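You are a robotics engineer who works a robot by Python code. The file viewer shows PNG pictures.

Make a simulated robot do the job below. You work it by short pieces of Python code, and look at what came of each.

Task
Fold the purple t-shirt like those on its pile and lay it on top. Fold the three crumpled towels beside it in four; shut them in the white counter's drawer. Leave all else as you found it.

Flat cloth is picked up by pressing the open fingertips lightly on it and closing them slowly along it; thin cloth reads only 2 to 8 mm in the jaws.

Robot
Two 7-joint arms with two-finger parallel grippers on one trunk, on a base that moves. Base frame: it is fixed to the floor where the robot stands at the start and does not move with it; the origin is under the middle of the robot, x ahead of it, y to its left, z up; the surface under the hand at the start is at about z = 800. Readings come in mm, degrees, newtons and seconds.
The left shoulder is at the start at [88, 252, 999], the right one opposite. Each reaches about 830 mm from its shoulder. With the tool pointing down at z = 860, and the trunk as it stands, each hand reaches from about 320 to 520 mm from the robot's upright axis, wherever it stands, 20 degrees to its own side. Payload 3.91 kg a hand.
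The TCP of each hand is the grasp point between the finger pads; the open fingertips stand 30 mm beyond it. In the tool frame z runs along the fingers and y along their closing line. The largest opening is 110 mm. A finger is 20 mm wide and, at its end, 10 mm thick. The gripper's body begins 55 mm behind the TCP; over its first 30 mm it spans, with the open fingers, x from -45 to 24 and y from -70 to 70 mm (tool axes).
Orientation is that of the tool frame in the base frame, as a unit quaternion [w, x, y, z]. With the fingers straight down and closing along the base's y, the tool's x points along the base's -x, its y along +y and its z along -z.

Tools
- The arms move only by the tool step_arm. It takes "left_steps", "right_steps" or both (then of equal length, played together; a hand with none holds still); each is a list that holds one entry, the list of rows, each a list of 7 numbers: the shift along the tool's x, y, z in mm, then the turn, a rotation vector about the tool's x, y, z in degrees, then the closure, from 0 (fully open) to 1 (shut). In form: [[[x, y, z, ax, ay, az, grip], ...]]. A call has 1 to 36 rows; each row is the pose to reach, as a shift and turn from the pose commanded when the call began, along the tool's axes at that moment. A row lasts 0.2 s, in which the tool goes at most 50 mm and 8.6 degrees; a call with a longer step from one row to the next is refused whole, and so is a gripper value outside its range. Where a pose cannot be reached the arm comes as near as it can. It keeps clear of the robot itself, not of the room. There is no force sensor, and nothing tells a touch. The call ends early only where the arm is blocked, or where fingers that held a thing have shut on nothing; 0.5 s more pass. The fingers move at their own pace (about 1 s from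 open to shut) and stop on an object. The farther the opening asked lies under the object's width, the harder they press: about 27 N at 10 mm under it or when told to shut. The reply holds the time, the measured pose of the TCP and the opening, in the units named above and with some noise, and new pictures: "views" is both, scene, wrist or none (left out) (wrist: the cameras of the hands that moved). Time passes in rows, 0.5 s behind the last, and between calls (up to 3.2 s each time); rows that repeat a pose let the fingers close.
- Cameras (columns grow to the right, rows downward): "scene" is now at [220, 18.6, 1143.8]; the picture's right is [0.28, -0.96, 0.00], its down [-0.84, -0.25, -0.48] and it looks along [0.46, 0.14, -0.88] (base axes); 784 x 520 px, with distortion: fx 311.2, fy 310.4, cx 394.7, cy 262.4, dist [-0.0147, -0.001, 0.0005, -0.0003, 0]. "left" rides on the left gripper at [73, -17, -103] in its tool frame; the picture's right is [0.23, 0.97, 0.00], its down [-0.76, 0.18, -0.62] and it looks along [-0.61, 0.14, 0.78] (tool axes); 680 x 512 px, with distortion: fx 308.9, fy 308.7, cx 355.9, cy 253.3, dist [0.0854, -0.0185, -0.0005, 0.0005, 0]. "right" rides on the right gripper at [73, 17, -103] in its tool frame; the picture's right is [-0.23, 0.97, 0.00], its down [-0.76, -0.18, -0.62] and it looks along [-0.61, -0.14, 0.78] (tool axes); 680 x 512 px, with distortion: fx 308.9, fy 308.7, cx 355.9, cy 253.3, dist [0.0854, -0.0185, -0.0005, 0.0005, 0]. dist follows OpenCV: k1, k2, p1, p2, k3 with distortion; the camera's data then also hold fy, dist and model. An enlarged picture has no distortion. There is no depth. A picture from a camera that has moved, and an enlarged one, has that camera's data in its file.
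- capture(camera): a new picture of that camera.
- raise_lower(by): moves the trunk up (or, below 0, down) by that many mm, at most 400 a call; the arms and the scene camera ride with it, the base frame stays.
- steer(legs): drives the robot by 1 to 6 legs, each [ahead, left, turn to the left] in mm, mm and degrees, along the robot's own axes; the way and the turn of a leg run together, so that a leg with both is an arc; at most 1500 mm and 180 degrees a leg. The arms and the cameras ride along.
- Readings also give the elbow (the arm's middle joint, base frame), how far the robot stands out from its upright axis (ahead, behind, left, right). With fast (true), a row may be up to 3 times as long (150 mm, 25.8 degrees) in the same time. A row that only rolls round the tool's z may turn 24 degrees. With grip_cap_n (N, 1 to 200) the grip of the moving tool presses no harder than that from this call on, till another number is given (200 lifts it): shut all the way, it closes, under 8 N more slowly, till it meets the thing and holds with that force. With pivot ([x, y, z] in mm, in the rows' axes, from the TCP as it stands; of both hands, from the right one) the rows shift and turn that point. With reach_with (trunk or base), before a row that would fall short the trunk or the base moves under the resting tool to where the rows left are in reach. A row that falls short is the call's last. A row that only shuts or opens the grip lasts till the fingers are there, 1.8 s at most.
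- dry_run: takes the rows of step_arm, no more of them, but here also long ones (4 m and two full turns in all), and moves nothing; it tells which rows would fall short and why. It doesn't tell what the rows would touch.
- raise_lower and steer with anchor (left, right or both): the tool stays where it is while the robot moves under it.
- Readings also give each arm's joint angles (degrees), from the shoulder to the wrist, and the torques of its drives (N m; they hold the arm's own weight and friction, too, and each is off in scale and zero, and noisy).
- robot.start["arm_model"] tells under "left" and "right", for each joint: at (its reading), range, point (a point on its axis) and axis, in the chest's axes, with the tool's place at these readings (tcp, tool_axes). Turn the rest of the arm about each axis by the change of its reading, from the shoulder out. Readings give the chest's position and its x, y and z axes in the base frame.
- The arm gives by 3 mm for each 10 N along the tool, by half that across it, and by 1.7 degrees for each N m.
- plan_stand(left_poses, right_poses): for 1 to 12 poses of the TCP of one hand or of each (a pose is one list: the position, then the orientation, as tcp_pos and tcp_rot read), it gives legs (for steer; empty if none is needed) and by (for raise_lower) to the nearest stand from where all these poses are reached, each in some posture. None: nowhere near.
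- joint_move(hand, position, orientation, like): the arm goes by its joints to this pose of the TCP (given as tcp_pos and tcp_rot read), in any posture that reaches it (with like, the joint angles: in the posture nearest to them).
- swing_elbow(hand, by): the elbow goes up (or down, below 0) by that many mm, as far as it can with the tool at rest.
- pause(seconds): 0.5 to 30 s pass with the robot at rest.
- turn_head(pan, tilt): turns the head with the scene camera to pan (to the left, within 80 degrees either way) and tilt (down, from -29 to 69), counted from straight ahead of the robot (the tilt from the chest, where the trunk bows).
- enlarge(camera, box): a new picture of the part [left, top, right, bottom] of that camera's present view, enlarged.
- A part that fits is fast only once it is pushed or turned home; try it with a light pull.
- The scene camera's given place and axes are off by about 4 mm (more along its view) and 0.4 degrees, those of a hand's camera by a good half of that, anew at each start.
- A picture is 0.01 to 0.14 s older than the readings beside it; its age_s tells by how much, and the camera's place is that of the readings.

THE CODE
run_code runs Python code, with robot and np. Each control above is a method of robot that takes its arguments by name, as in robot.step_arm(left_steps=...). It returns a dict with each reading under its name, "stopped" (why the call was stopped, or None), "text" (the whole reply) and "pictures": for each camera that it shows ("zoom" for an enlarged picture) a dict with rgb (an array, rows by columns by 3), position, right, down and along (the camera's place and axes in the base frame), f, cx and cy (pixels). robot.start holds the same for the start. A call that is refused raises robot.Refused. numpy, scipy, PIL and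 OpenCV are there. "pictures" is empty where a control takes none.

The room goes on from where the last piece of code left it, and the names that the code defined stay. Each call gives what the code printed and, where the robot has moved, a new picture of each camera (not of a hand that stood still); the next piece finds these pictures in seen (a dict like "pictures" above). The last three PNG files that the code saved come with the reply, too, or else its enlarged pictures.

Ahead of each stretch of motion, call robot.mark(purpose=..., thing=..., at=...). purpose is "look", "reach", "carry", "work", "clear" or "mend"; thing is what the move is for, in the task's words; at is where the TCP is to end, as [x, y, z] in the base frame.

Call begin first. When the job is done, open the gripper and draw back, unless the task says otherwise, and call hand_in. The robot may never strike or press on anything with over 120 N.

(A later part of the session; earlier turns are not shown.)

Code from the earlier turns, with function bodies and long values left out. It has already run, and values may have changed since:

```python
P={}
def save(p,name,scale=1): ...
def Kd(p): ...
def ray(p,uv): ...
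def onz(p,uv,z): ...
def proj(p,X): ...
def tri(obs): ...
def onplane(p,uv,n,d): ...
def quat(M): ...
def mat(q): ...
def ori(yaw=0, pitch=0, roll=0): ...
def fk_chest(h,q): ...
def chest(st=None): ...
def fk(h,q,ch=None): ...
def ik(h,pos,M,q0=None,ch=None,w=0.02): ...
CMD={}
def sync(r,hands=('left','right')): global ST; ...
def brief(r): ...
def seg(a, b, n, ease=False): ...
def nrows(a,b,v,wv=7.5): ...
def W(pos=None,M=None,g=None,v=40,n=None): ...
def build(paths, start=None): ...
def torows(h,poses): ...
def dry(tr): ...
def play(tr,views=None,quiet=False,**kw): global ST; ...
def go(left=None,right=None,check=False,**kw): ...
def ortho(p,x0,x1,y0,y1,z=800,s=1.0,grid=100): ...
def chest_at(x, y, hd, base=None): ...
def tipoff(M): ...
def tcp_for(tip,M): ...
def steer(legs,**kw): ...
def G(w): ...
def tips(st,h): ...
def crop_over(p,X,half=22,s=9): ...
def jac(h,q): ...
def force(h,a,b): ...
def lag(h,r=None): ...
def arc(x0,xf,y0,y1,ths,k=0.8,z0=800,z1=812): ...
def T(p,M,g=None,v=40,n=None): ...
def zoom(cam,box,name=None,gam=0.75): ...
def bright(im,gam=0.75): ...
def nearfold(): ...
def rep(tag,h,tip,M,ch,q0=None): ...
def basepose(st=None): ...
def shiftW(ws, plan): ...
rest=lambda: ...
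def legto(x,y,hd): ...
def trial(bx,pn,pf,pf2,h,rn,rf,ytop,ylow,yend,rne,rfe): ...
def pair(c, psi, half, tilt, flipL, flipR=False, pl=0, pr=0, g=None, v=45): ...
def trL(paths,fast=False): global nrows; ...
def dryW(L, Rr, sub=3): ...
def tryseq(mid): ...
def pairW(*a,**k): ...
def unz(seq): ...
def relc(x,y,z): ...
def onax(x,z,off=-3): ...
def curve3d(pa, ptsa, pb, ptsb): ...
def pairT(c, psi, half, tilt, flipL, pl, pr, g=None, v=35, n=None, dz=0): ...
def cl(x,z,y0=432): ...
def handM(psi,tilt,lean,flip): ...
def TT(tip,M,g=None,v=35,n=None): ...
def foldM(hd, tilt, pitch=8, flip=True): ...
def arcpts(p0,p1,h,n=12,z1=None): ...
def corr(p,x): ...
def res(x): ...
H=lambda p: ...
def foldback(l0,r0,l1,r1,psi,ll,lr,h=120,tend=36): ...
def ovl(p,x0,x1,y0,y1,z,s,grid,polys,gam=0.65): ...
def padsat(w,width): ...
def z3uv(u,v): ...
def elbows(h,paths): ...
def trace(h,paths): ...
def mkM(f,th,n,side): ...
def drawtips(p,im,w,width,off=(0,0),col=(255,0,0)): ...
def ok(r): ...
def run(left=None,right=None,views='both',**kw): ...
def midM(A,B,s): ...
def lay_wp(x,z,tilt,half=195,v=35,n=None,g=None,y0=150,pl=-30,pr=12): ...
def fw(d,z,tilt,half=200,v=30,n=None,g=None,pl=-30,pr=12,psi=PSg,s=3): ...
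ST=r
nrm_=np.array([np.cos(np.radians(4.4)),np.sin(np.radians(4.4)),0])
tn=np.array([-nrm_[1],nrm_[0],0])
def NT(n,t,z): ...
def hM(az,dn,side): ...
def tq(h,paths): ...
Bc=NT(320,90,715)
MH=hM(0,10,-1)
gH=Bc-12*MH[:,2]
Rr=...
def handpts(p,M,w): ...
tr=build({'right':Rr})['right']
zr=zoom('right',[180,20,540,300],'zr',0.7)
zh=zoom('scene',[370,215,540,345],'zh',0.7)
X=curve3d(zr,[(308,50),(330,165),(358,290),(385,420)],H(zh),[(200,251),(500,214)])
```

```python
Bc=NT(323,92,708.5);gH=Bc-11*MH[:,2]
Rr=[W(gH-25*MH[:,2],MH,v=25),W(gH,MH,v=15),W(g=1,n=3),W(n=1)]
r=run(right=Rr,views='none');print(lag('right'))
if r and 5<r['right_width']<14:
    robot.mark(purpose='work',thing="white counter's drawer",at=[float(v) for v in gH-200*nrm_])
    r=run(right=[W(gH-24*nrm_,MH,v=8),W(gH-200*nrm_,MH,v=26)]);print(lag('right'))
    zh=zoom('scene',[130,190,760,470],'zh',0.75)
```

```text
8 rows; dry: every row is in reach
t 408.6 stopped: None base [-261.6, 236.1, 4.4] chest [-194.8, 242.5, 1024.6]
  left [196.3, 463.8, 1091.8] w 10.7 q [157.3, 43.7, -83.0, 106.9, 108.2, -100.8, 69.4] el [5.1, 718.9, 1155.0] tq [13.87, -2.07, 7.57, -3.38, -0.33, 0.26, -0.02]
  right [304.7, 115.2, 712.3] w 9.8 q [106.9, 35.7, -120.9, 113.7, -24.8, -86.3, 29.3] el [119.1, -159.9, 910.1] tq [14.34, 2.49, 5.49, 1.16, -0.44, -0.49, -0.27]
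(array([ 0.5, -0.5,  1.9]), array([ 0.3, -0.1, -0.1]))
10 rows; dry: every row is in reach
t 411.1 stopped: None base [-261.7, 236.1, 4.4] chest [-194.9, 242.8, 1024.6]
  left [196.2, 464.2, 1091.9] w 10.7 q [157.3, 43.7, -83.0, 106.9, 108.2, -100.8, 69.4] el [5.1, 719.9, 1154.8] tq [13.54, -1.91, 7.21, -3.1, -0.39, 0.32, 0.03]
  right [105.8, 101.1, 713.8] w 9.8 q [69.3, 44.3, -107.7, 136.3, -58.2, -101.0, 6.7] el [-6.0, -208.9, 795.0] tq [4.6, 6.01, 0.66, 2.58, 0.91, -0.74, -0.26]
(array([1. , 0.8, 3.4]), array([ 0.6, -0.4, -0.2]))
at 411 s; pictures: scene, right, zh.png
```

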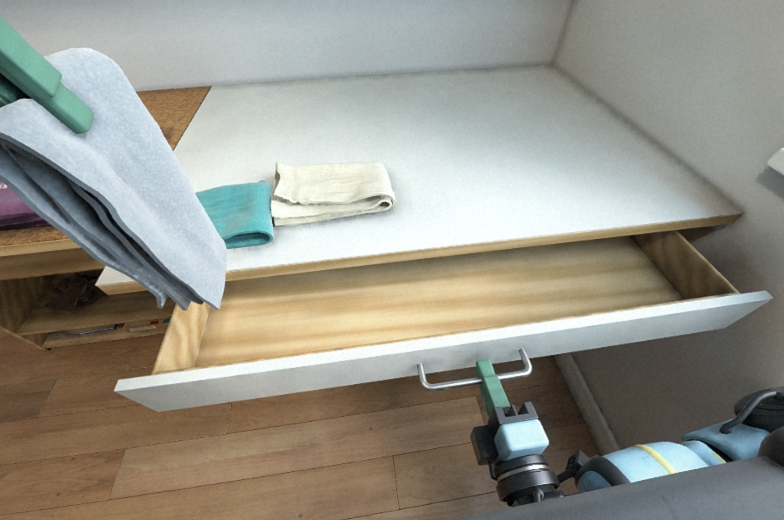

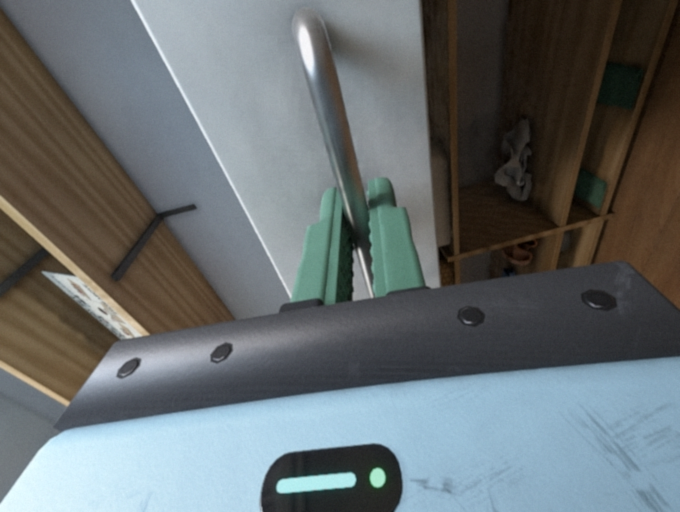

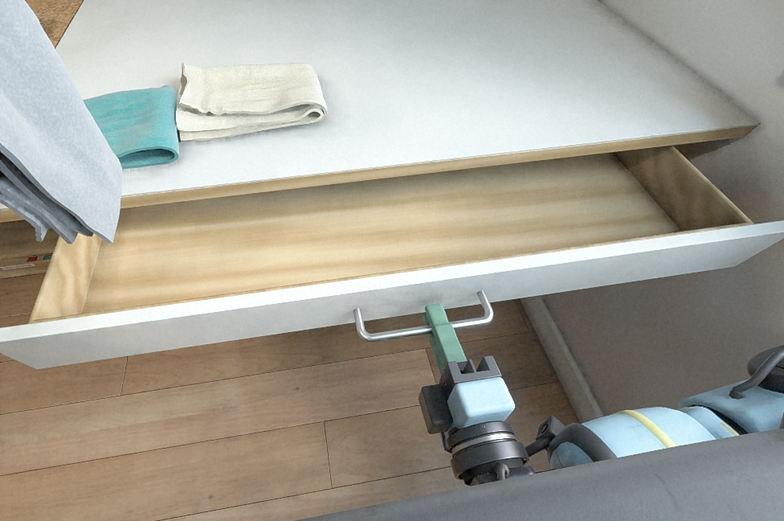

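```python
gH2=gH+[0,0,3]
r=run(right=[W(gH2-275*nrm_,MH,v=16)]);print(lag('right'))
zh=zoom('scene',[60,200,420,440],'zh',0.75)
zs=zoom('scene',[560,190,784,380],'zs',0.75)
```

```text
5 rows; dry: every row is in reach
t 413.4 stopped: None base [-261.7, 236.0, 4.4] chest [-194.8, 242.7, 1024.3]
  left [196.3, 464.0, 1091.7] w 10.7 q [157.3, 43.7, -83.0, 106.8, 108.2, -100.8, 69.4] el [5.1, 719.0, 1155.2] tq [14.23, -2.11, 7.62, -3.6, -0.27, 0.21, -0.01]
  right [30.6, 95.6, 714.6] w 9.8 q [47.6, 45.7, -100.9, 139.1, -75.8, -97.9, -0.2] el [-93.9, -221.1, 764.0] tq [2.23, 7.56, 0.17, 3.88, -0.11, -0.93, -0.31]
(array([0.6, 1. , 1.2]), array([ 0.7, -0.2, -0.1]))
at 414 s; pictures: scene, right, zh.png, zs.png
```

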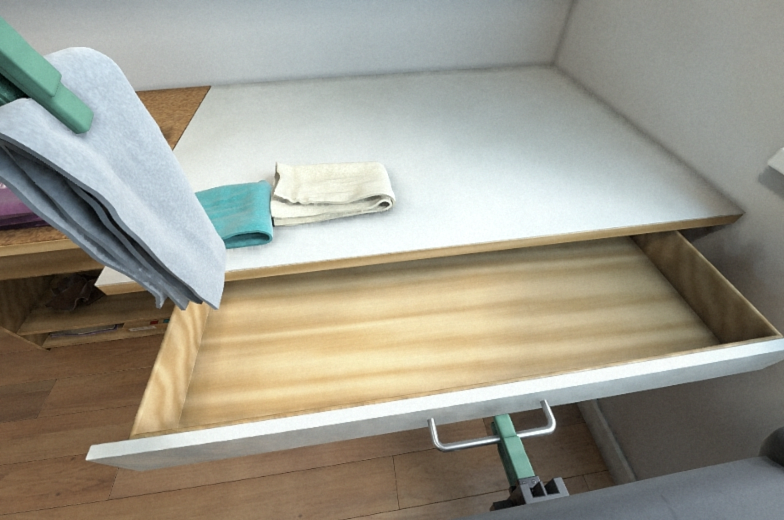

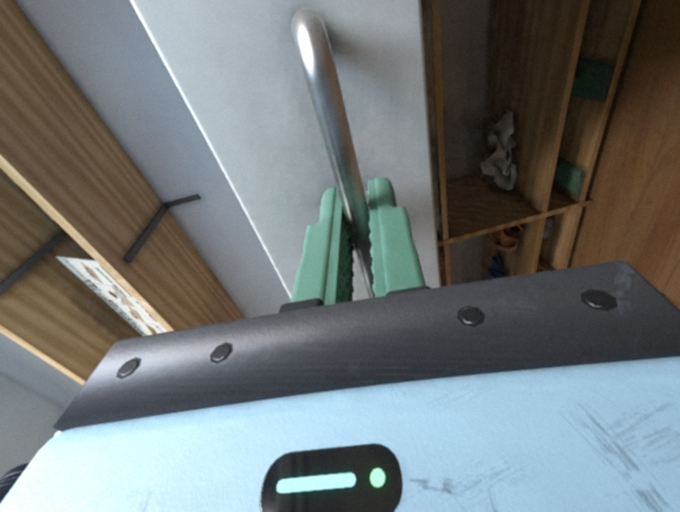

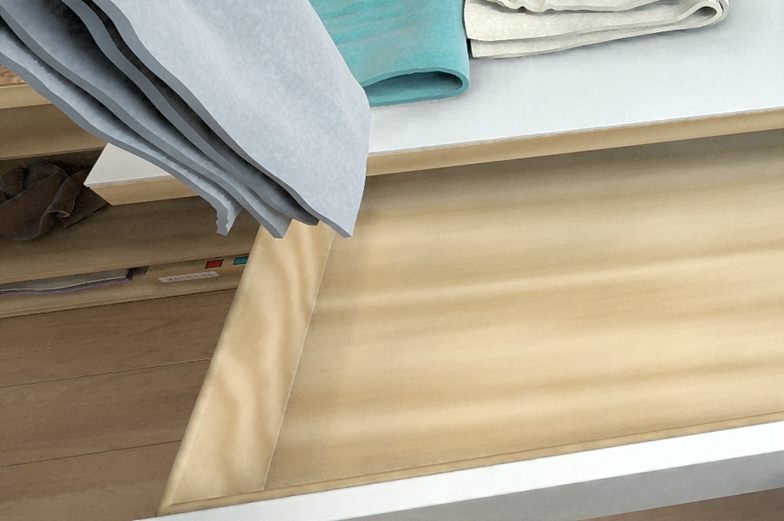

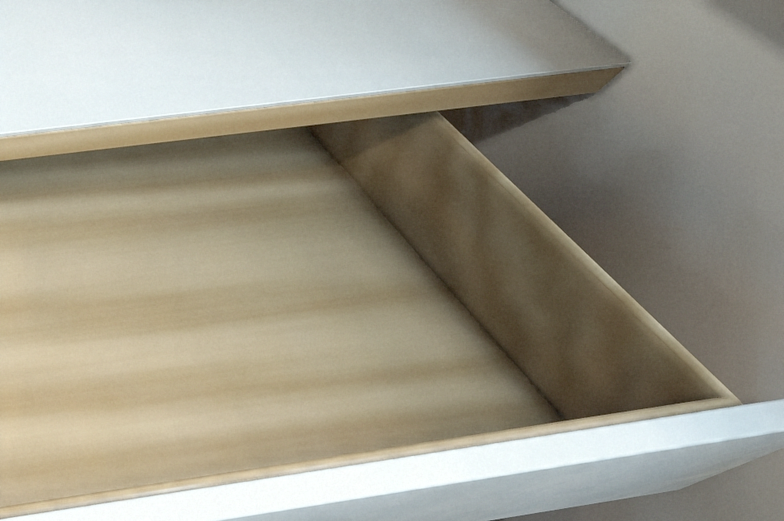

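```python
def nt(X): X=np.array(X).reshape(-1,3);return np.c_[X@nrm_,X@tn,X[:,2]].round(1)
A=H(zh);B=H(zs)
fo=onplane(A,(784,450),nrm_,88)[0];print('front top outer',nt(fo));zt=fo[2]
print('front top inner',nt(onz(A,(784,421),zt)),nt(onz(B,(784,400),zt)))
for zw in (zt-10,zt-20):
    L=nt([onz(A,q,zw)[0] for q in[(172,503),(270,228)]]);Rw=nt([onz(B,q,zw)[0] for q in[(722,398),(435,115)]]);print(zw,L,Rw)
    print(' floor',nt([onplane(A,q,tn,L[:,1].mean())[0] for q in[(263,488),(335,232)]]),nt([onplane(B,q,tn,Rw[:,1].mean())[0] for q in[(563,420),(310,128)]]))
print('counter edge',nt(onz(A,(784,110),800)),nt(onz(B,(300,104),800)),'under',nt(onplane(A,(784,130),nrm_,311)))
P['scene']=r['pictures']['scene']
save(bright(ortho(H(P['scene']),280,580,150,700,z=815,s=2,grid=50),0.9),'o')
```

```text
front top outer [[ 88.  198.1 750.9]]
front top inner [[104.  194.9 750.9]] [[ 100.9 -367.8  750.9]]
740.9 [[114.8 552.6 740.9]
 [302.3 551.6 740.9]] [[ 109.7 -350.6  740.9]
 [ 333.1 -355.8  740.9]]
 floor [[139.5 552.1 660.3]
 [350.  552.1 658.4]] [[ 135.8 -353.2  656.8]
 [ 399.9 -353.2  661.5]]
730.9 [[117.8 559.9 730.9]
 [309.7 558.9 730.9]] [[ 112.6 -364.5  730.9]
 [ 341.2 -369.9  730.9]]
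 floor [[143.  559.4 648.4]
 [358.6 559.4 646.5]] [[ 139.2 -367.2  644.8]
 [ 409.6 -367.2  649.7]]
counter edge [[308.1 156.  800. ]] [[ 307.1 -197.   800. ]] under [[311.  154.  773.2]]
at 414 s; pictures: o.png
```

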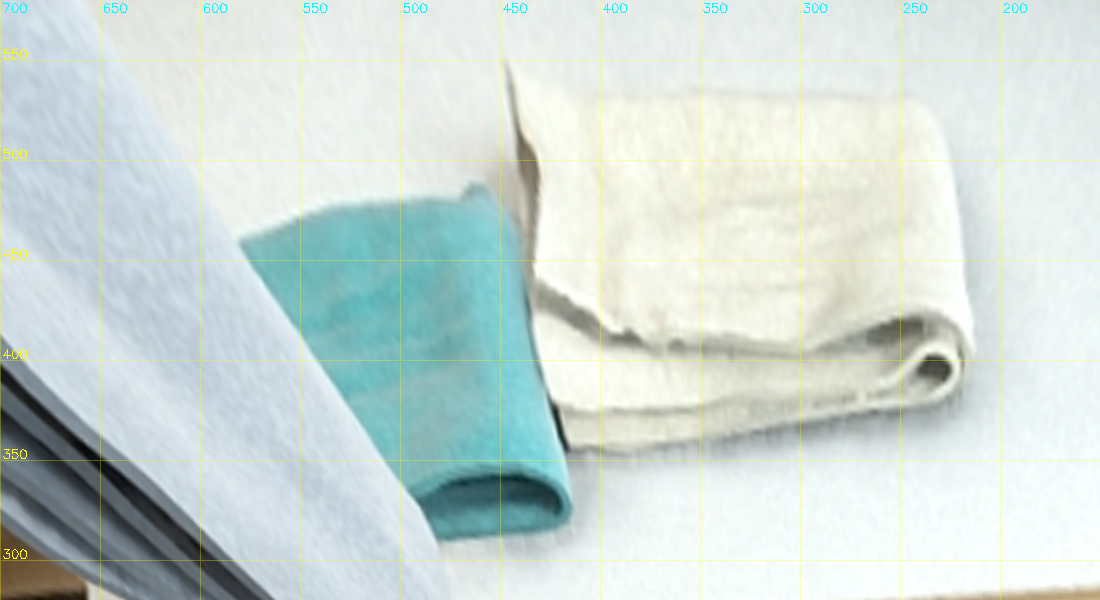

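```python
g0=CMD['right'][0];print(nt(g0))
MB=foldM(6,8,16,False)
beig=np.array([445.,240,808])
for back,dz,dt in[(30,0,0),(30,-4,-10),(30,0,15)]:
    p1_=g0-nrm_*back+tn*dt+[0,0,dz]
    Rr=[W(g=G(40),n=2),W(p1_,hM(0,8,-1),v=15)]
    print(back,dz,dt);go(right=Rr,check=True)
Rr=[W(g=G(40),n=2),W(g0-nrm_*30,hM(0,8,-1),v=15),W(NT(10,85,775),hM(0,-4,-1),v=30),W(NT(120,60,830),midM(MH,MB,0.12),v=40),W(NT(300,110,900),midM(MH,MB,0.6),G(56),v=45),TT(beig+[0,0,85],MB,v=45)]
print(tq('right',Rr));go(right=Rr,check=True)
```

```text
[[ 37.2  92.  713.4]]
30 0 0
4 rows; dry: every row is in reach
30 -4 -10
5 rows; dry: every row is in reach
30 0 15
5 rows; dry: every row is in reach
[[  30   95  713  -94 -221  765 -157   80  746    0   48   46 -101  139  -76  -98   -1]
 [  30   95  713  -94 -221  765 -157   80  746    0   48   46 -101  139  -76  -98   -1]
 [  15   93  713 -102 -221  762 -172   79  743    0   46   46 -103  139  -80  -99   -1]
 [   0   92  713 -111 -220  760 -187   78  740    0   44   45 -104  138  -83 -100    0]
 [   1   90  734 -110 -223  762 -188   76  747    0   44   46 -105  139  -88 -100   -2]
 [   2   88  754 -108 -225  765 -187   73  755    0   45   46 -105  141  -92 -100   -4]
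 [   3   86  775 -105 -226  766 -186   72  760    1   46   47 -106  142  -96 -100   -5]
 [  31   81  789  -80 -216  764 -158   83  763   17   51   45 -105  142  -89 -104   -4]
 [  59   77  802  -41 -201  768 -127   95  770   31   60   42 -106  142  -79 -109   -2]
 [  87   73  816   -8 -188  776  -91  110  784   44   67   40 -103  142  -68 -113    0]
 [ 115   69  830  -10 -177  766  -49  126  811   54   64   38  -88  142  -57 -110   -4]
 [ 137   77  839  -59 -121  715  -13  150  856   52   50   26  -62  142  -52 -103  -20]
 [ 159   85  848  -99  -26  685   19  156  904   44   41    7  -43  142  -48  -98  -38]
 [ 181   93  856 -109   61  690   44  149  942   31   40   -8  -31  142  -45  -96  -52]
 [ 203  101  865 -101  114  707   60  137  969   14   42  -18  -24  142  -42  -98  -59]
 [ 225  109  874  -75  128  719   75  131  989    0   48  -21  -20  141  -40 -103  -58]
 [ 247  117  882  -35  130  735  106  138 1009    0   55  -21  -18  135  -38 -109  -52]
 [ 269  125  891   -4  131  751  137  145 1025    1   62  -21  -15  128  -36 -113  -46]
 [ 291  133  900   16  132  765  167  150 1034    7   66  -21  -13  122  -34 -113  -39]
 [ 315  150  903   37  132  781  201  162 1041   11   71  -21  -11  114  -30 -113  -30]
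 [ 340  167  907   58  133  802  238  173 1050   14   77  -21   -9  105  -26 -113  -21]
 [ 364  184  910   81  133  828  277  183 1062   16   83  -21   -7   95  -21 -113  -12]
 [ 389  201  913  103  134  862  317  192 1076   14   90  -21   -4   83  -16 -113   -3]
 [ 413  218  916  122  133  901  355  200 1092    7   98  -21    0   69  -11 -113    5]
 [ 438  235  920  135  132  940  388  205 1100    0  106  -21    5   56   -8 -110   12]]
25 rows; dry: right hand would fall short: row 7, 8, 9, 10, 11, 12, 13, 14, 15, 16, 17, 18, 19, 20, 21, 22, 23, 24, 25 (row 7: the arm would meet the robot's body; short by 12.0 mm and 2.0 degrees; another posture of the arm reaches the last pose; with reach_with the robot looks for a place from which the rows are in reach)
at 414 s; pictures: scene
```

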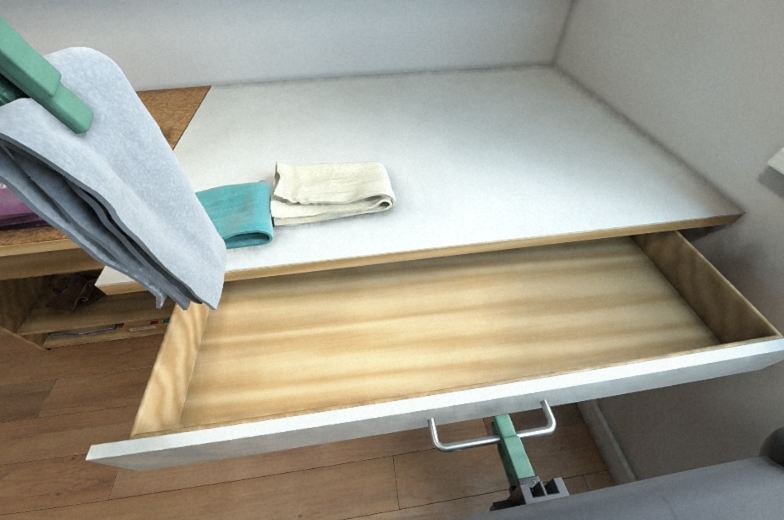

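```python
ps=H(P['scene']);print(nt(tips(ST,'left').reshape(-1,3).mean(0)))
for q in [(219,309),(227,250),(207,304),(187,309),(160,307)]: print(q,[nt(onplane(ps,q,tn,t_))[0] for t_ in(430,450,470)])
def layp(t0,sg,n0,zf,L=185,tilt=30,pitch=3,hd=4.4,flip=False):
    # free end touches at t0, hand goes on in direction sg
    z0=zf+L
    K=[(0,z0+35,0),(0,z0-10,0),(28,z0-18,5),(75,z0-62,14),(125,z0-110,23),(168,zf+45,tilt)]
    return [TT(NT(n0,t0+sg*d,z),foldM(hd,-sg*tl,pitch,flip),v=v) for (d,z,tl),v in zip(K,(42,25,25,32,32,26))]
Ll=layp(498,-1,214,670)
print(tq('left',Ll)[::2]);go(left=Ll,check=True)
hp=handpts(Ll[-1]['pos'],Ll[-1]['M'],12);print(nt(hp)[[0,2,4,6,-4,-3,-2,-1]])
```

```text
[[ 239.6  445.9 1062.9]]
(219, 309) [array([217.5, 430. , 839. ]), array([241.9, 450. , 804.4]), array([266.3, 470. , 769.8])]
(227, 250) [array([302.1, 430. , 855.1]), array([335.4, 450. , 822.2]), array([368.8, 470. , 789.3])]
(207, 304) [array([207.9, 430. , 865.4]), array([231.3, 450. , 833.6]), array([254.7, 470. , 801.8])]
(187, 309) [array([182.4, 430. , 895.8]), array([203.1, 450. , 867.2]), array([223.8, 470. , 838.7])]
(160, 307) [array([162.5, 430. , 931.5]), array([181.1, 450. , 906.7]), array([199.6, 470. , 881.9])]
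[[ 192  474 1057    3  731 1138  147  479 1242    0  154   46  -85  111  108  -99   69]
 [ 183  493  987   -3  751 1106  156  496 1176    0  148   51  -88  116  105  -97   68]
 [ 174  513  918  -10  765 1075  164  512 1108    0  142   55  -93  120  101  -94   65]
 [ 174  513  873   -9  768 1056  164  512 1063    0  138   56  -96  122   96  -89   66]
 [ 176  482  865   25  739 1063  167  465 1054    0  138   48  -97  121   94  -91   72]
 [ 179  448  835   64  699 1058  172  412 1021    0  135   38 -101  119   90  -93   79]
 [ 181  413  804   97  649 1047  176  357  985    0  133   28 -104  114   88  -95   85]
 [ 184  377  771  122  594 1030  180  303  945    0  130   18 -107  107   86  -97   89]
 [ 186  347  750  133  546 1016  183  258  918    0  127    9 -109  100   86  -99   90]]
18 rows; dry: every row is in reach
[[254.6 226.8 753.8]
 [254.6 348.  823.8]
 [185.7 228.6 750.7]
 [185.7 349.8 820.7]
 [113.5 243.9 784.1]
 [110.9 219.  827.3]
 [113.5 313.2 824.1]
 [110.9 288.2 867.3]]
at 414 s; pictures: scene
```

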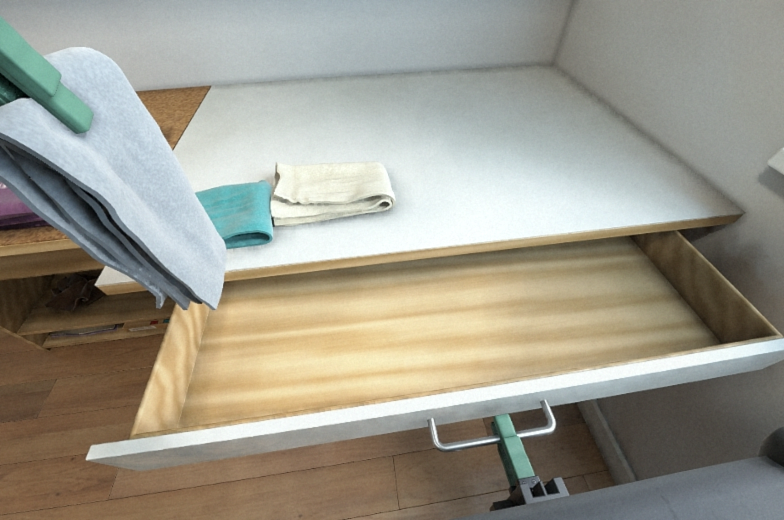

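```python
def layp(t0,sg,n0,zf,L=190,tilt=30,pitch=3,hd=4.4,flip=False,tl0=0):
    z0=zf+L
    K=[(0,z0+40,tl0),(8,z0,tl0),(45,z0-15,max(5,tl0)),(90,z0-56,max(14,tl0)),(138,z0-105,max(23,tl0)),(178,zf+45,tilt)]
    return [TT(NT(n0,t0+sg*d,z),foldM(hd,-sg*tl,pitch,flip),v=v) for (d,z,tl),v in zip(K,(42,22,22,32,32,26))]
Ll=layp(503,-1,212,670)
robot.mark(purpose='carry',thing='grey towel',at=[float(v) for v in Ll[-1]['pos']])
r=run(left=Ll)
zh=zoom('scene',[110,230,440,470],'zh',0.75)
```

```text
18 rows; dry: every row is in reach
t 418.0 stopped: None base [-261.6, 236.1, 4.4] chest [-195.2, 242.8, 1025.7]
  left [185.2, 326.2, 739.3] w 10.6 q [125.3, 4.5, -109.5, 95.4, 85.9, -100.6, 90.4] el [135.9, 518.1, 1007.2] tq [16.99, 0.4, 8.16, -0.51, -0.22, -0.48, 0.03]
  right [30.6, 95.6, 714.6] w 9.8 q [47.5, 45.7, -100.9, 138.9, -75.7, -98.0, 0.0] el [-94.2, -220.9, 766.0] tq [3.01, 7.55, 0.38, 3.86, -0.01, -0.71, -0.19]
at 418 s; pictures: scene, left, zh.png
```

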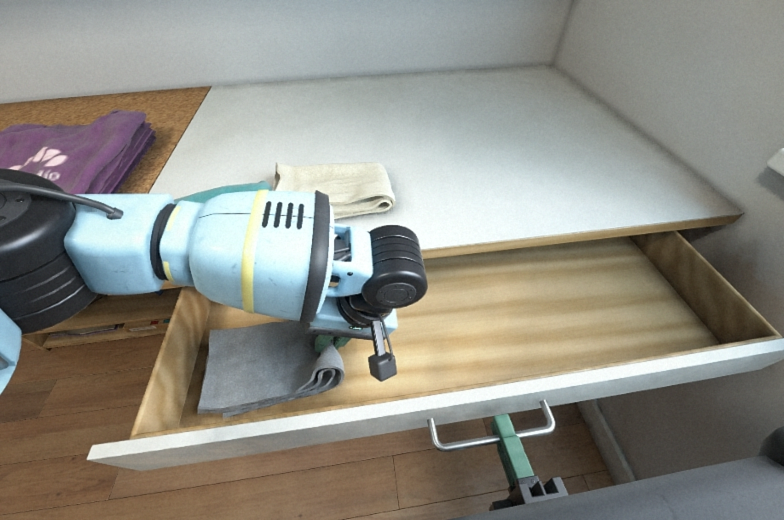

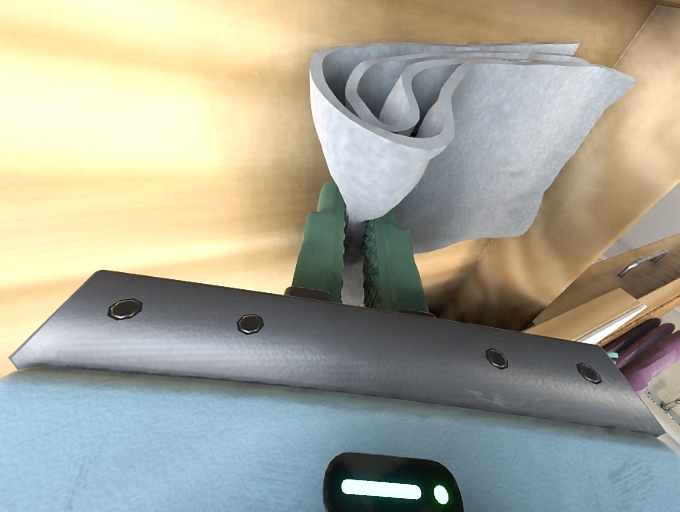

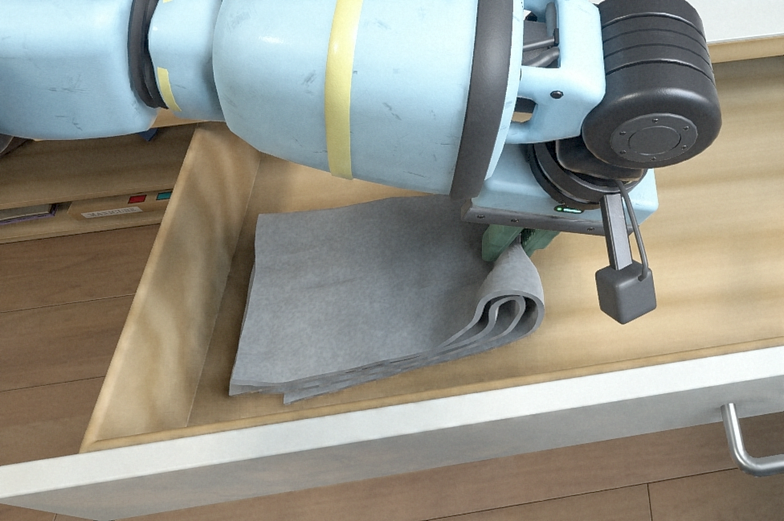

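```python
A=H(zh);pl=P['left']
for a,b in[((285,403),(578,43)),((230,393),(635,80)),((260,214),(528,236))]:
    X,e=tri([(A,a),(pl,b)]);print(nt(X),e)
zl=zoom('left',[420,0,680,200],'zl',0.9)
zh2=zoom('scene',[185,360,305,440],'zh2',0.7)
```

```text
[[136.9 475.8 684.7]] [1.2, 1.2]
[[142.7 498.5 714.3]] [4.5, 4.5]
[[261.2 502.3 723.2]] [0.3, 0.3]
at 418 s; pictures: zl.png, zh2.png
```

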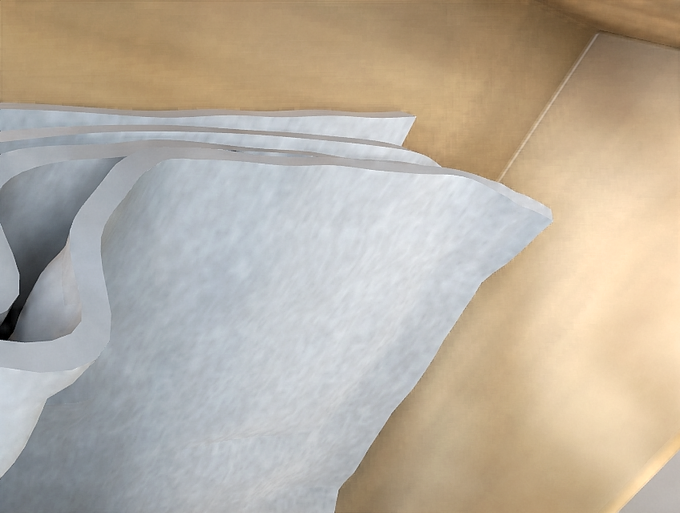

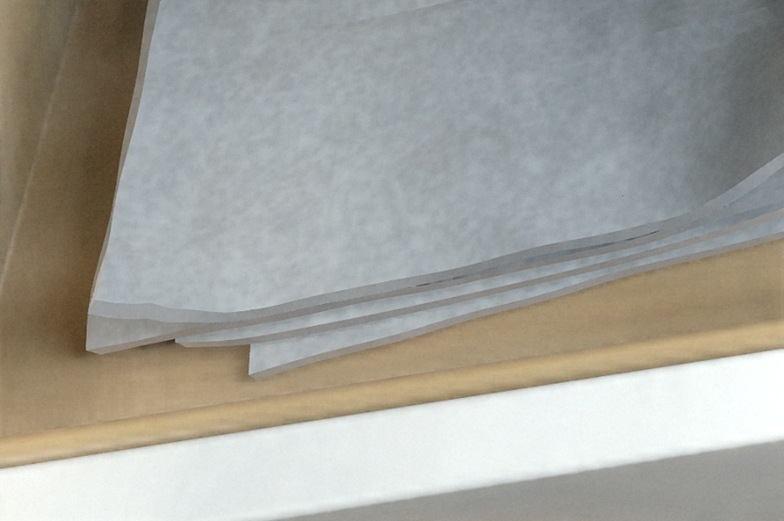

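```python
M1=foldM(4.4,37,1,False);pe=NT(213,311,706)
Ll=[TT(pe,M1,v=10),TT(pe+[0,0,2],M1,G(30),n=3),TT(pe-62*M1[:,2]+[0,0,4],M1,v=22),TT(NT(225,300,850),foldM(4.4,22,8,False),G(40),v=40)]
hp=handpts(Ll[0]['pos'],M1,30);print(nt(hp)[[0,2,4,6,-4,-3,-2,-1]],hp[:,2].min())
robot.mark(purpose='clear',thing='grey towel',at=[float(v) for v in Ll[-1]['pos']])
r=run(left=Ll)
```

```text
[[256.5 204.7 730.8]
 [256.5 316.5 815. ]
 [187.6 205.4 729.8]
 [187.6 317.2 814.1]
 [116.1 215.1 766.8]
 [115.3 185.  806.8]
 [116.1 279.  815. ]
 [115.3 248.9 854.9]] 689.2182155580513
12 rows; dry: every row is in reach
t 421.1 stopped: None base [-261.6, 236.0, 4.4] chest [-194.7, 242.6, 1024.5]
  left [197.5, 305.7, 875.8] w 39.8 q [144.1, 6.9, -103.7, 100.2, 98.4, -97.8, 87.7] el [118.9, 530.1, 1115.1] tq [15.83, 1.84, 7.62, -2.82, -0.16, -0.48, 0.02]
  right [30.6, 95.6, 714.6] w 9.8 q [47.5, 45.7, -100.9, 139.2, -75.7, -97.9, -0.3] el [-94.0, -221.1, 764.1] tq [3.7, 7.35, 0.82, 4.22, -0.42, -0.75, -0.43]
at 421 s; pictures: scene, left
```

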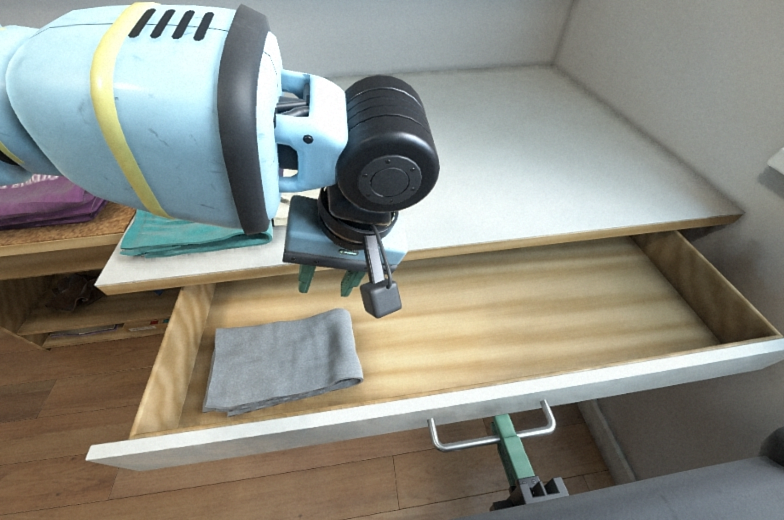

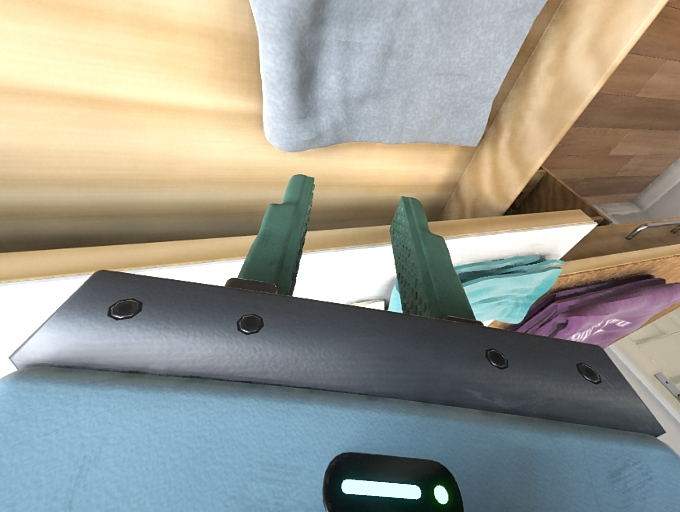

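```python
g0=CMD['right'][0]
Rr=[W(g=G(40),n=2),W(g0-nrm_*30,hM(0,8,-1),v=15)]
Ll=[TT(NT(260,380,860),foldM(6,14,10,False),G(54),v=45),TT(NT(300,480,860),foldM(8,8,12,False),v=45)]
robot.mark(purpose='clear',thing="white counter's drawer",at=[float(v) for v in Rr[-1]['pos']])
r=run(left=Ll,right=Rr)
if r: 
    print(nt(tips(r,'right').reshape(-1,3)))
    zr=zoom('right',[230,20,500,300],'zr',0.8)
```

```text
6 rows; dry: every row is in reach
t 422.8 stopped: None base [-261.6, 236.1, 4.4] chest [-194.8, 242.5, 1025.1]
  left [257.1, 497.0, 887.0] w 53.9 q [144.5, 42.1, -104.7, 108.3, 89.2, -87.0, 67.6] el [40.9, 715.0, 1095.0] tq [15.85, -1.42, 8.52, -2.17, -0.43, -0.12, -0.02]
  right [0.1, 91.7, 713.1] w 39.7 q [42.2, 45.6, -102.4, 137.7, -83.7, -98.7, -0.6] el [-117.9, -222.1, 761.1] tq [2.84, 6.39, 0.65, 5.38, -1.1, -0.6, -0.03]
[[ 39.6  81.4 728.5]
 [ 41.   81.5 738.4]
 [ 41.1 101.5 738.3]
 [ 39.7 101.4 728.4]
 [ 34.   81.2 689.2]
 [ 32.6  81.2 679.3]
 [ 32.6 101.2 679.2]
 [ 34.  101.2 689.1]]
at 423 s; pictures: scene, right, left, zr.png
```

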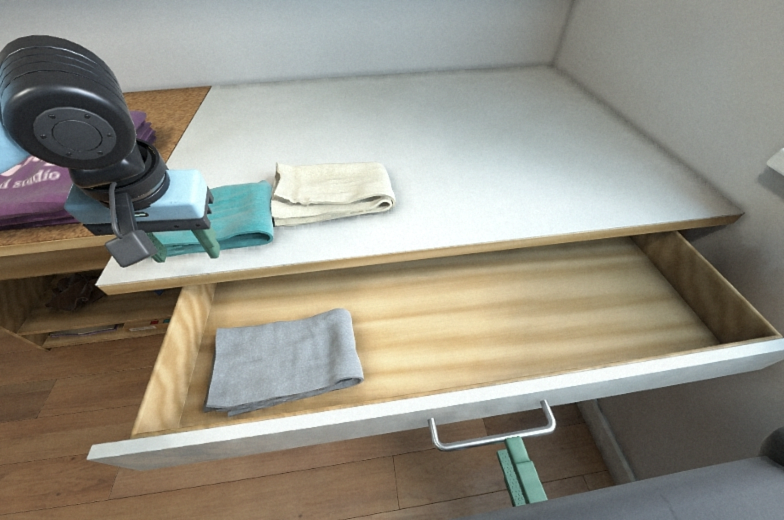

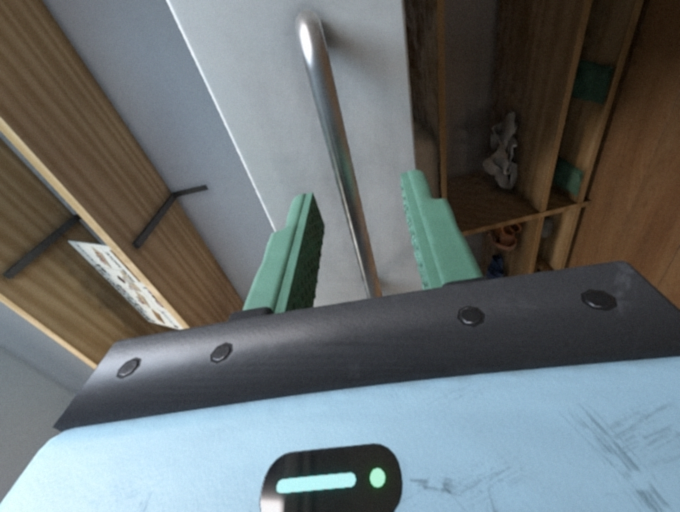

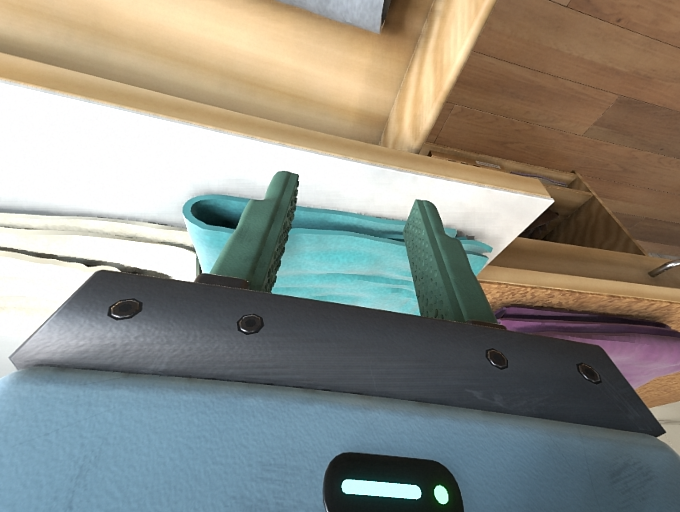

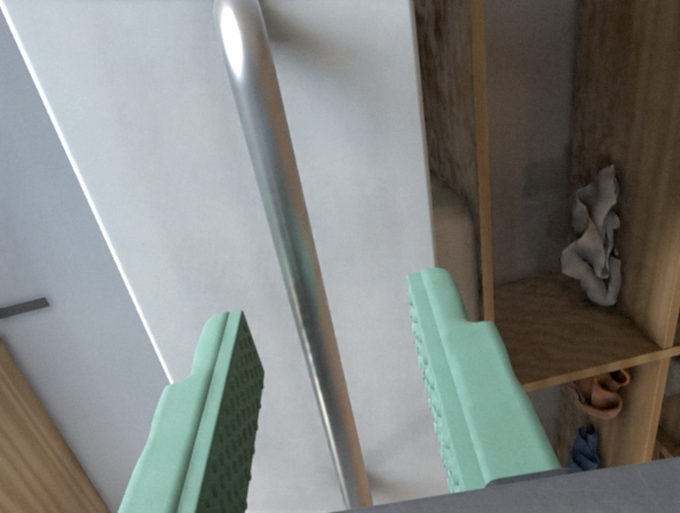

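```python
robot.mark(purpose='reach',thing='beige towel',at=[440,238,836])
r=robot.raise_lower(by=120,anchor='left');sync(r);brief(r);print(r['stopped'],np.round(r['chest axes'],2))
P['scene']=robot.capture(camera='scene')['pictures']['scene'];save(P['scene']['rgb'],'s')
save(bright(ortho(H(P['scene']),280,580,150,700,z=815,s=2,grid=50),0.9),'o')
```

```text
t 425.1 stopped: None base [-261.6, 236.1, 4.4] chest [-215.7, 241.1, 1137.8]
  left [256.6, 496.8, 886.0] w 53.9 q [127.8, 38.4, -113.8, 103.7, 79.2, -74.5, 70.1] el [44.0, 699.1, 1165.9] tq [17.86, -0.64, 8.71, -1.01, -0.2, -0.04, 0.04]
  right [7.0, 92.1, 840.6] w 39.7 q [11.7, 44.7, -72.4, 138.6, -87.1, -77.9, -3.2] el [-223.9, -226.1, 878.9] tq [1.46, 5.61, 0.82, 6.31, -1.23, -0.47, -0.08]
None [[ 0.88  0.07 -0.46]
 [-0.07  1.    0.  ]
 [ 0.46  0.03  0.89]]
at 425 s; pictures: scene, right, s.png, o.png
```

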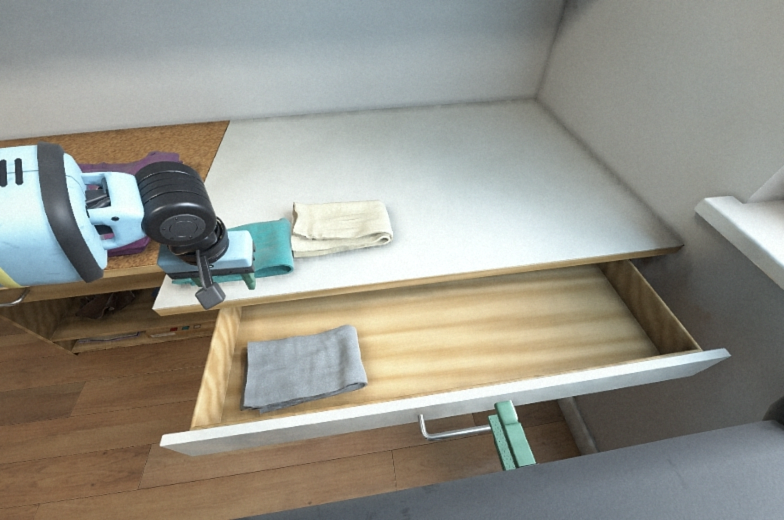

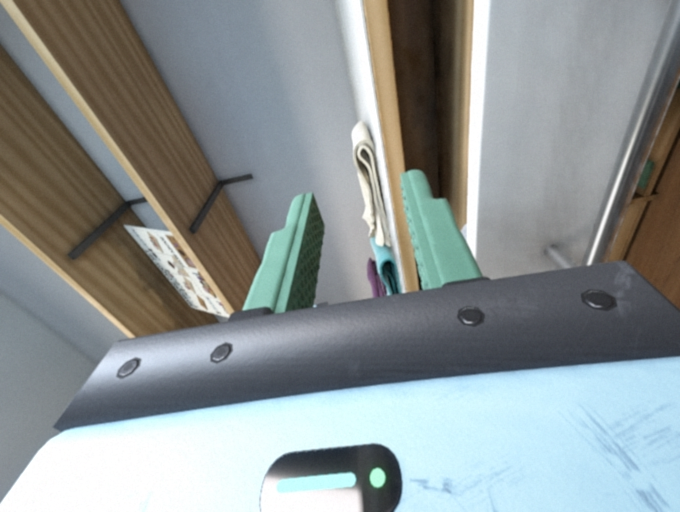

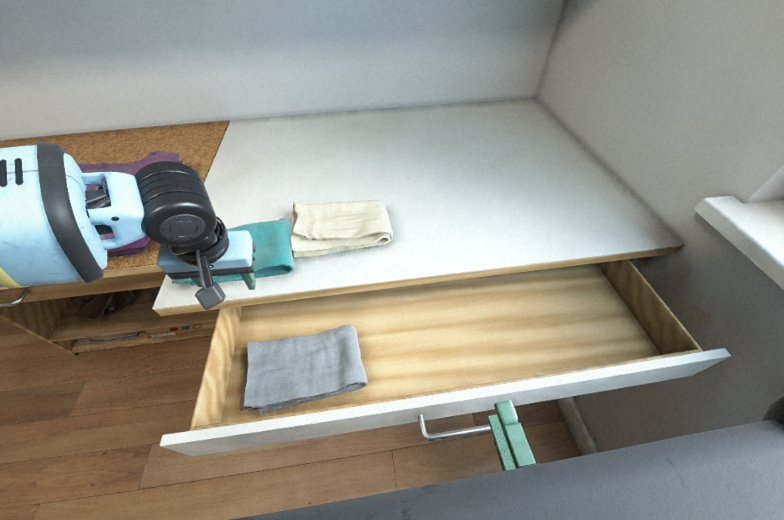

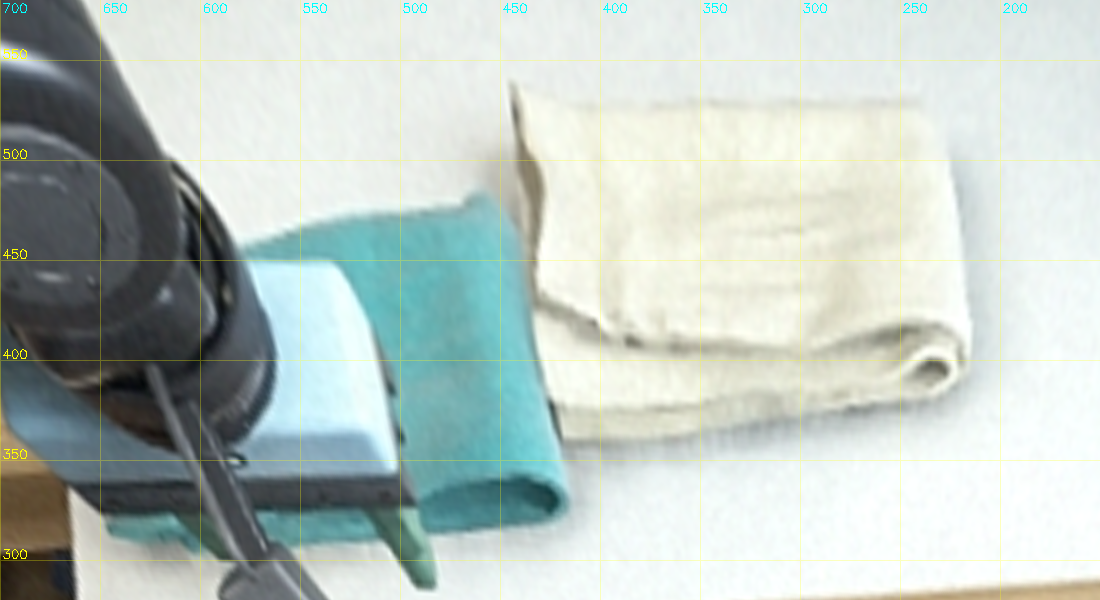

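```python
hdg=6.;uf=np.array([-np.sin(np.radians(hdg)),np.cos(np.radians(hdg)),0])
Fm=np.array([452.,223,808]);pk=Fm+uf*19
MR0=CMD['right'][1]
for pit in (6,12):
    MB=foldM(hdg,10,pit,False)
    Rr=[W(NT(150,80,850),MR0,v=48),W(NT(260,90,872),midM(MR0,MB,0.3),G(54),v=48),W(NT(380,150,915),midM(MR0,MB,0.75),v=48),TT(pk+[0,0,85],MB,v=40)]
    t=tq('right',Rr+[TT(pk,MB)]);print(t[::2])
    tr=build({'right':Rr})['right'];print([int(handpts(p,M,54)[:,2].min()) for p,M,g in tr],[int((handpts(p,M,54)@nrm_).max()) for p,M,g in tr])
    go(right=Rr+[TT(pk,MB)],check=True)
```

```text
[[  52   92  844 -198 -224  873 -136   78  862    0   17   44  -68  138  -78  -75   -5]
 [ 143   91  850 -143 -215  868  -45   78  868    0   29   43  -60  134  -61  -70   -8]
 [ 187   99  859 -113 -175  846    3  105  905    0   35   35  -54  133  -44  -77  -12]
 [ 231  106  868  -77 -128  834   58  126  944    0   41   26  -47  129  -30  -85  -14]
 [ 267  118  877  -41  -77  832  111  147  982    0   48   17  -41  123  -20  -94  -14]
 [ 295  136  888   -7  -26  843  160  166 1018    0   54    8  -35  115  -15 -101  -13]
 [ 324  153  899   24   20  865  213  179 1050    0   61    0  -28  104  -11 -107  -10]
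 [ 353  170  910   53   56  898  267  186 1078    0   68   -6  -21   92   -7 -110   -5]
 [ 387  193  916   83   86  945  330  193 1097    0   78  -12  -13   74   -4 -109    1]
 [ 428  222  919  117  103 1022  398  200 1105    0   93  -15   -4   45    1 -101   10]
 [ 448  237  892  136  100 1102  426  200 1078    3  108  -15   -1   11    6  -82   13]
 [ 448  237  835  132   99 1073  420  198 1022    7  102  -14   -4   11    8  -76   12]]
[779, 782, 785, 793, 801, 811, 820, 824, 829, 834, 840, 847, 854, 861, 868, 876, 881, 886, 884, 883] [92, 138, 183, 208, 232, 256, 279, 302, 317, 332, 346, 360, 373, 386, 401, 419, 442, 464, 485, 505]
23 rows; dry: right hand would fall short: row 20, 21, 22, 23 (row 20: the arm is stretched; short by 5.0 mm and 1.0 degrees; the last pose is in reach with the trunk moved by -50.0 mm; with reach_with the robot looks for a place from which the rows are in reach)
[[  52   92  844 -198 -224  873 -136   78  862    0   17   44  -68  138  -78  -75   -5]
 [ 143   91  850 -143 -215  868  -45   78  868    0   29   43  -60  134  -61  -70   -8]
 [ 187   99  859 -114 -177  847    2  103  903    0   34   35  -54  133  -45  -76  -11]
 [ 231  106  868  -79 -133  835   56  124  940    0   41   27  -47  129  -31  -83  -13]
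 [ 269  120  878  -42  -81  832  110  144  979    0   47   18  -41  123  -20  -92  -13]
 [ 302  139  890   -6  -24  843  164  165 1019    0   54    8  -34  114  -14  -99  -10]
 [ 335  159  903   28   25  869  222  178 1054    0   62   -1  -27  102   -9 -105   -6]
 [ 367  179  915   60   63  906  281  184 1084    0   70   -8  -19   88   -5 -107   -1]
 [ 406  208  917   90   92  958  346  194 1097    0   81  -13  -11   68   -2 -104    7]
 [ 445  237  920  123  103 1040  409  200 1103    0   96  -15   -2   38    3  -93   15]
 [ 445  237  863  118  101 1022  409  200 1046    0   93  -15   -3   34    3  -86   14]]
[779, 782, 785, 792, 800, 810, 820, 824, 830, 836, 843, 851, 859, 867, 876, 880, 885, 884, 882] [92, 138, 183, 208, 232, 256, 279, 302, 319, 336, 352, 368, 383, 397, 412, 435, 456, 476, 496]
22 rows; dry: every row is in reach
at 425 s; pictures: scene
```

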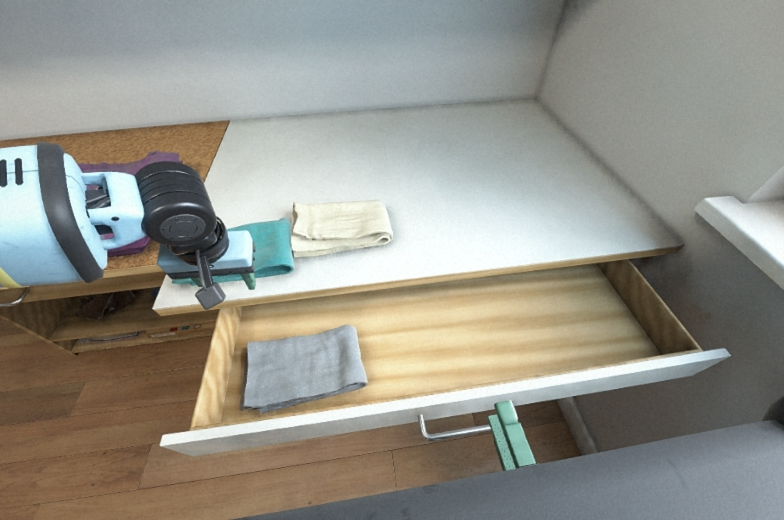

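```python
MB=foldM(hdg,10,14,False)
Rr=[W(NT(150,80,855),MR0,v=48),W(NT(258,85,882),midM(MR0,MB,0.3),G(54),v=48),W(NT(380,145,920),midM(MR0,MB,0.75),v=48),TT(pk+[0,0,80],MB,v=40)]
robot.mark(purpose='reach',thing='beige towel',at=[float(v) for v in TT(pk,MB)['pos']])
r=run(right=Rr)
save(ovl(P['right'],350,570,160,360,815,4.5,25,padsat(TT(pk,MB),54)),'o')
```

```text
19 rows; dry: every row is in reach
t 429.6 stopped: None base [-261.7, 236.0, 4.4] chest [-215.9, 240.9, 1138.6]
  left [256.8, 496.5, 887.0] w 53.9 q [127.8, 38.3, -113.8, 103.7, 79.2, -74.5, 70.1] el [44.1, 699.0, 1166.9] tq [17.6, 0.07, 8.71, -1.04, -0.35, -0.05, 0.01]
  right [442.9, 238.5, 916.4] w 54.5 q [93.2, -14.8, -5.2, 42.6, 5.0, -93.2, 15.5] el [118.0, 100.9, 1024.9] tq [24.25, -0.76, 0.52, 5.63, 0.0, -0.31, -0.01]
at 430 s; pictures: scene, right, o.png
```

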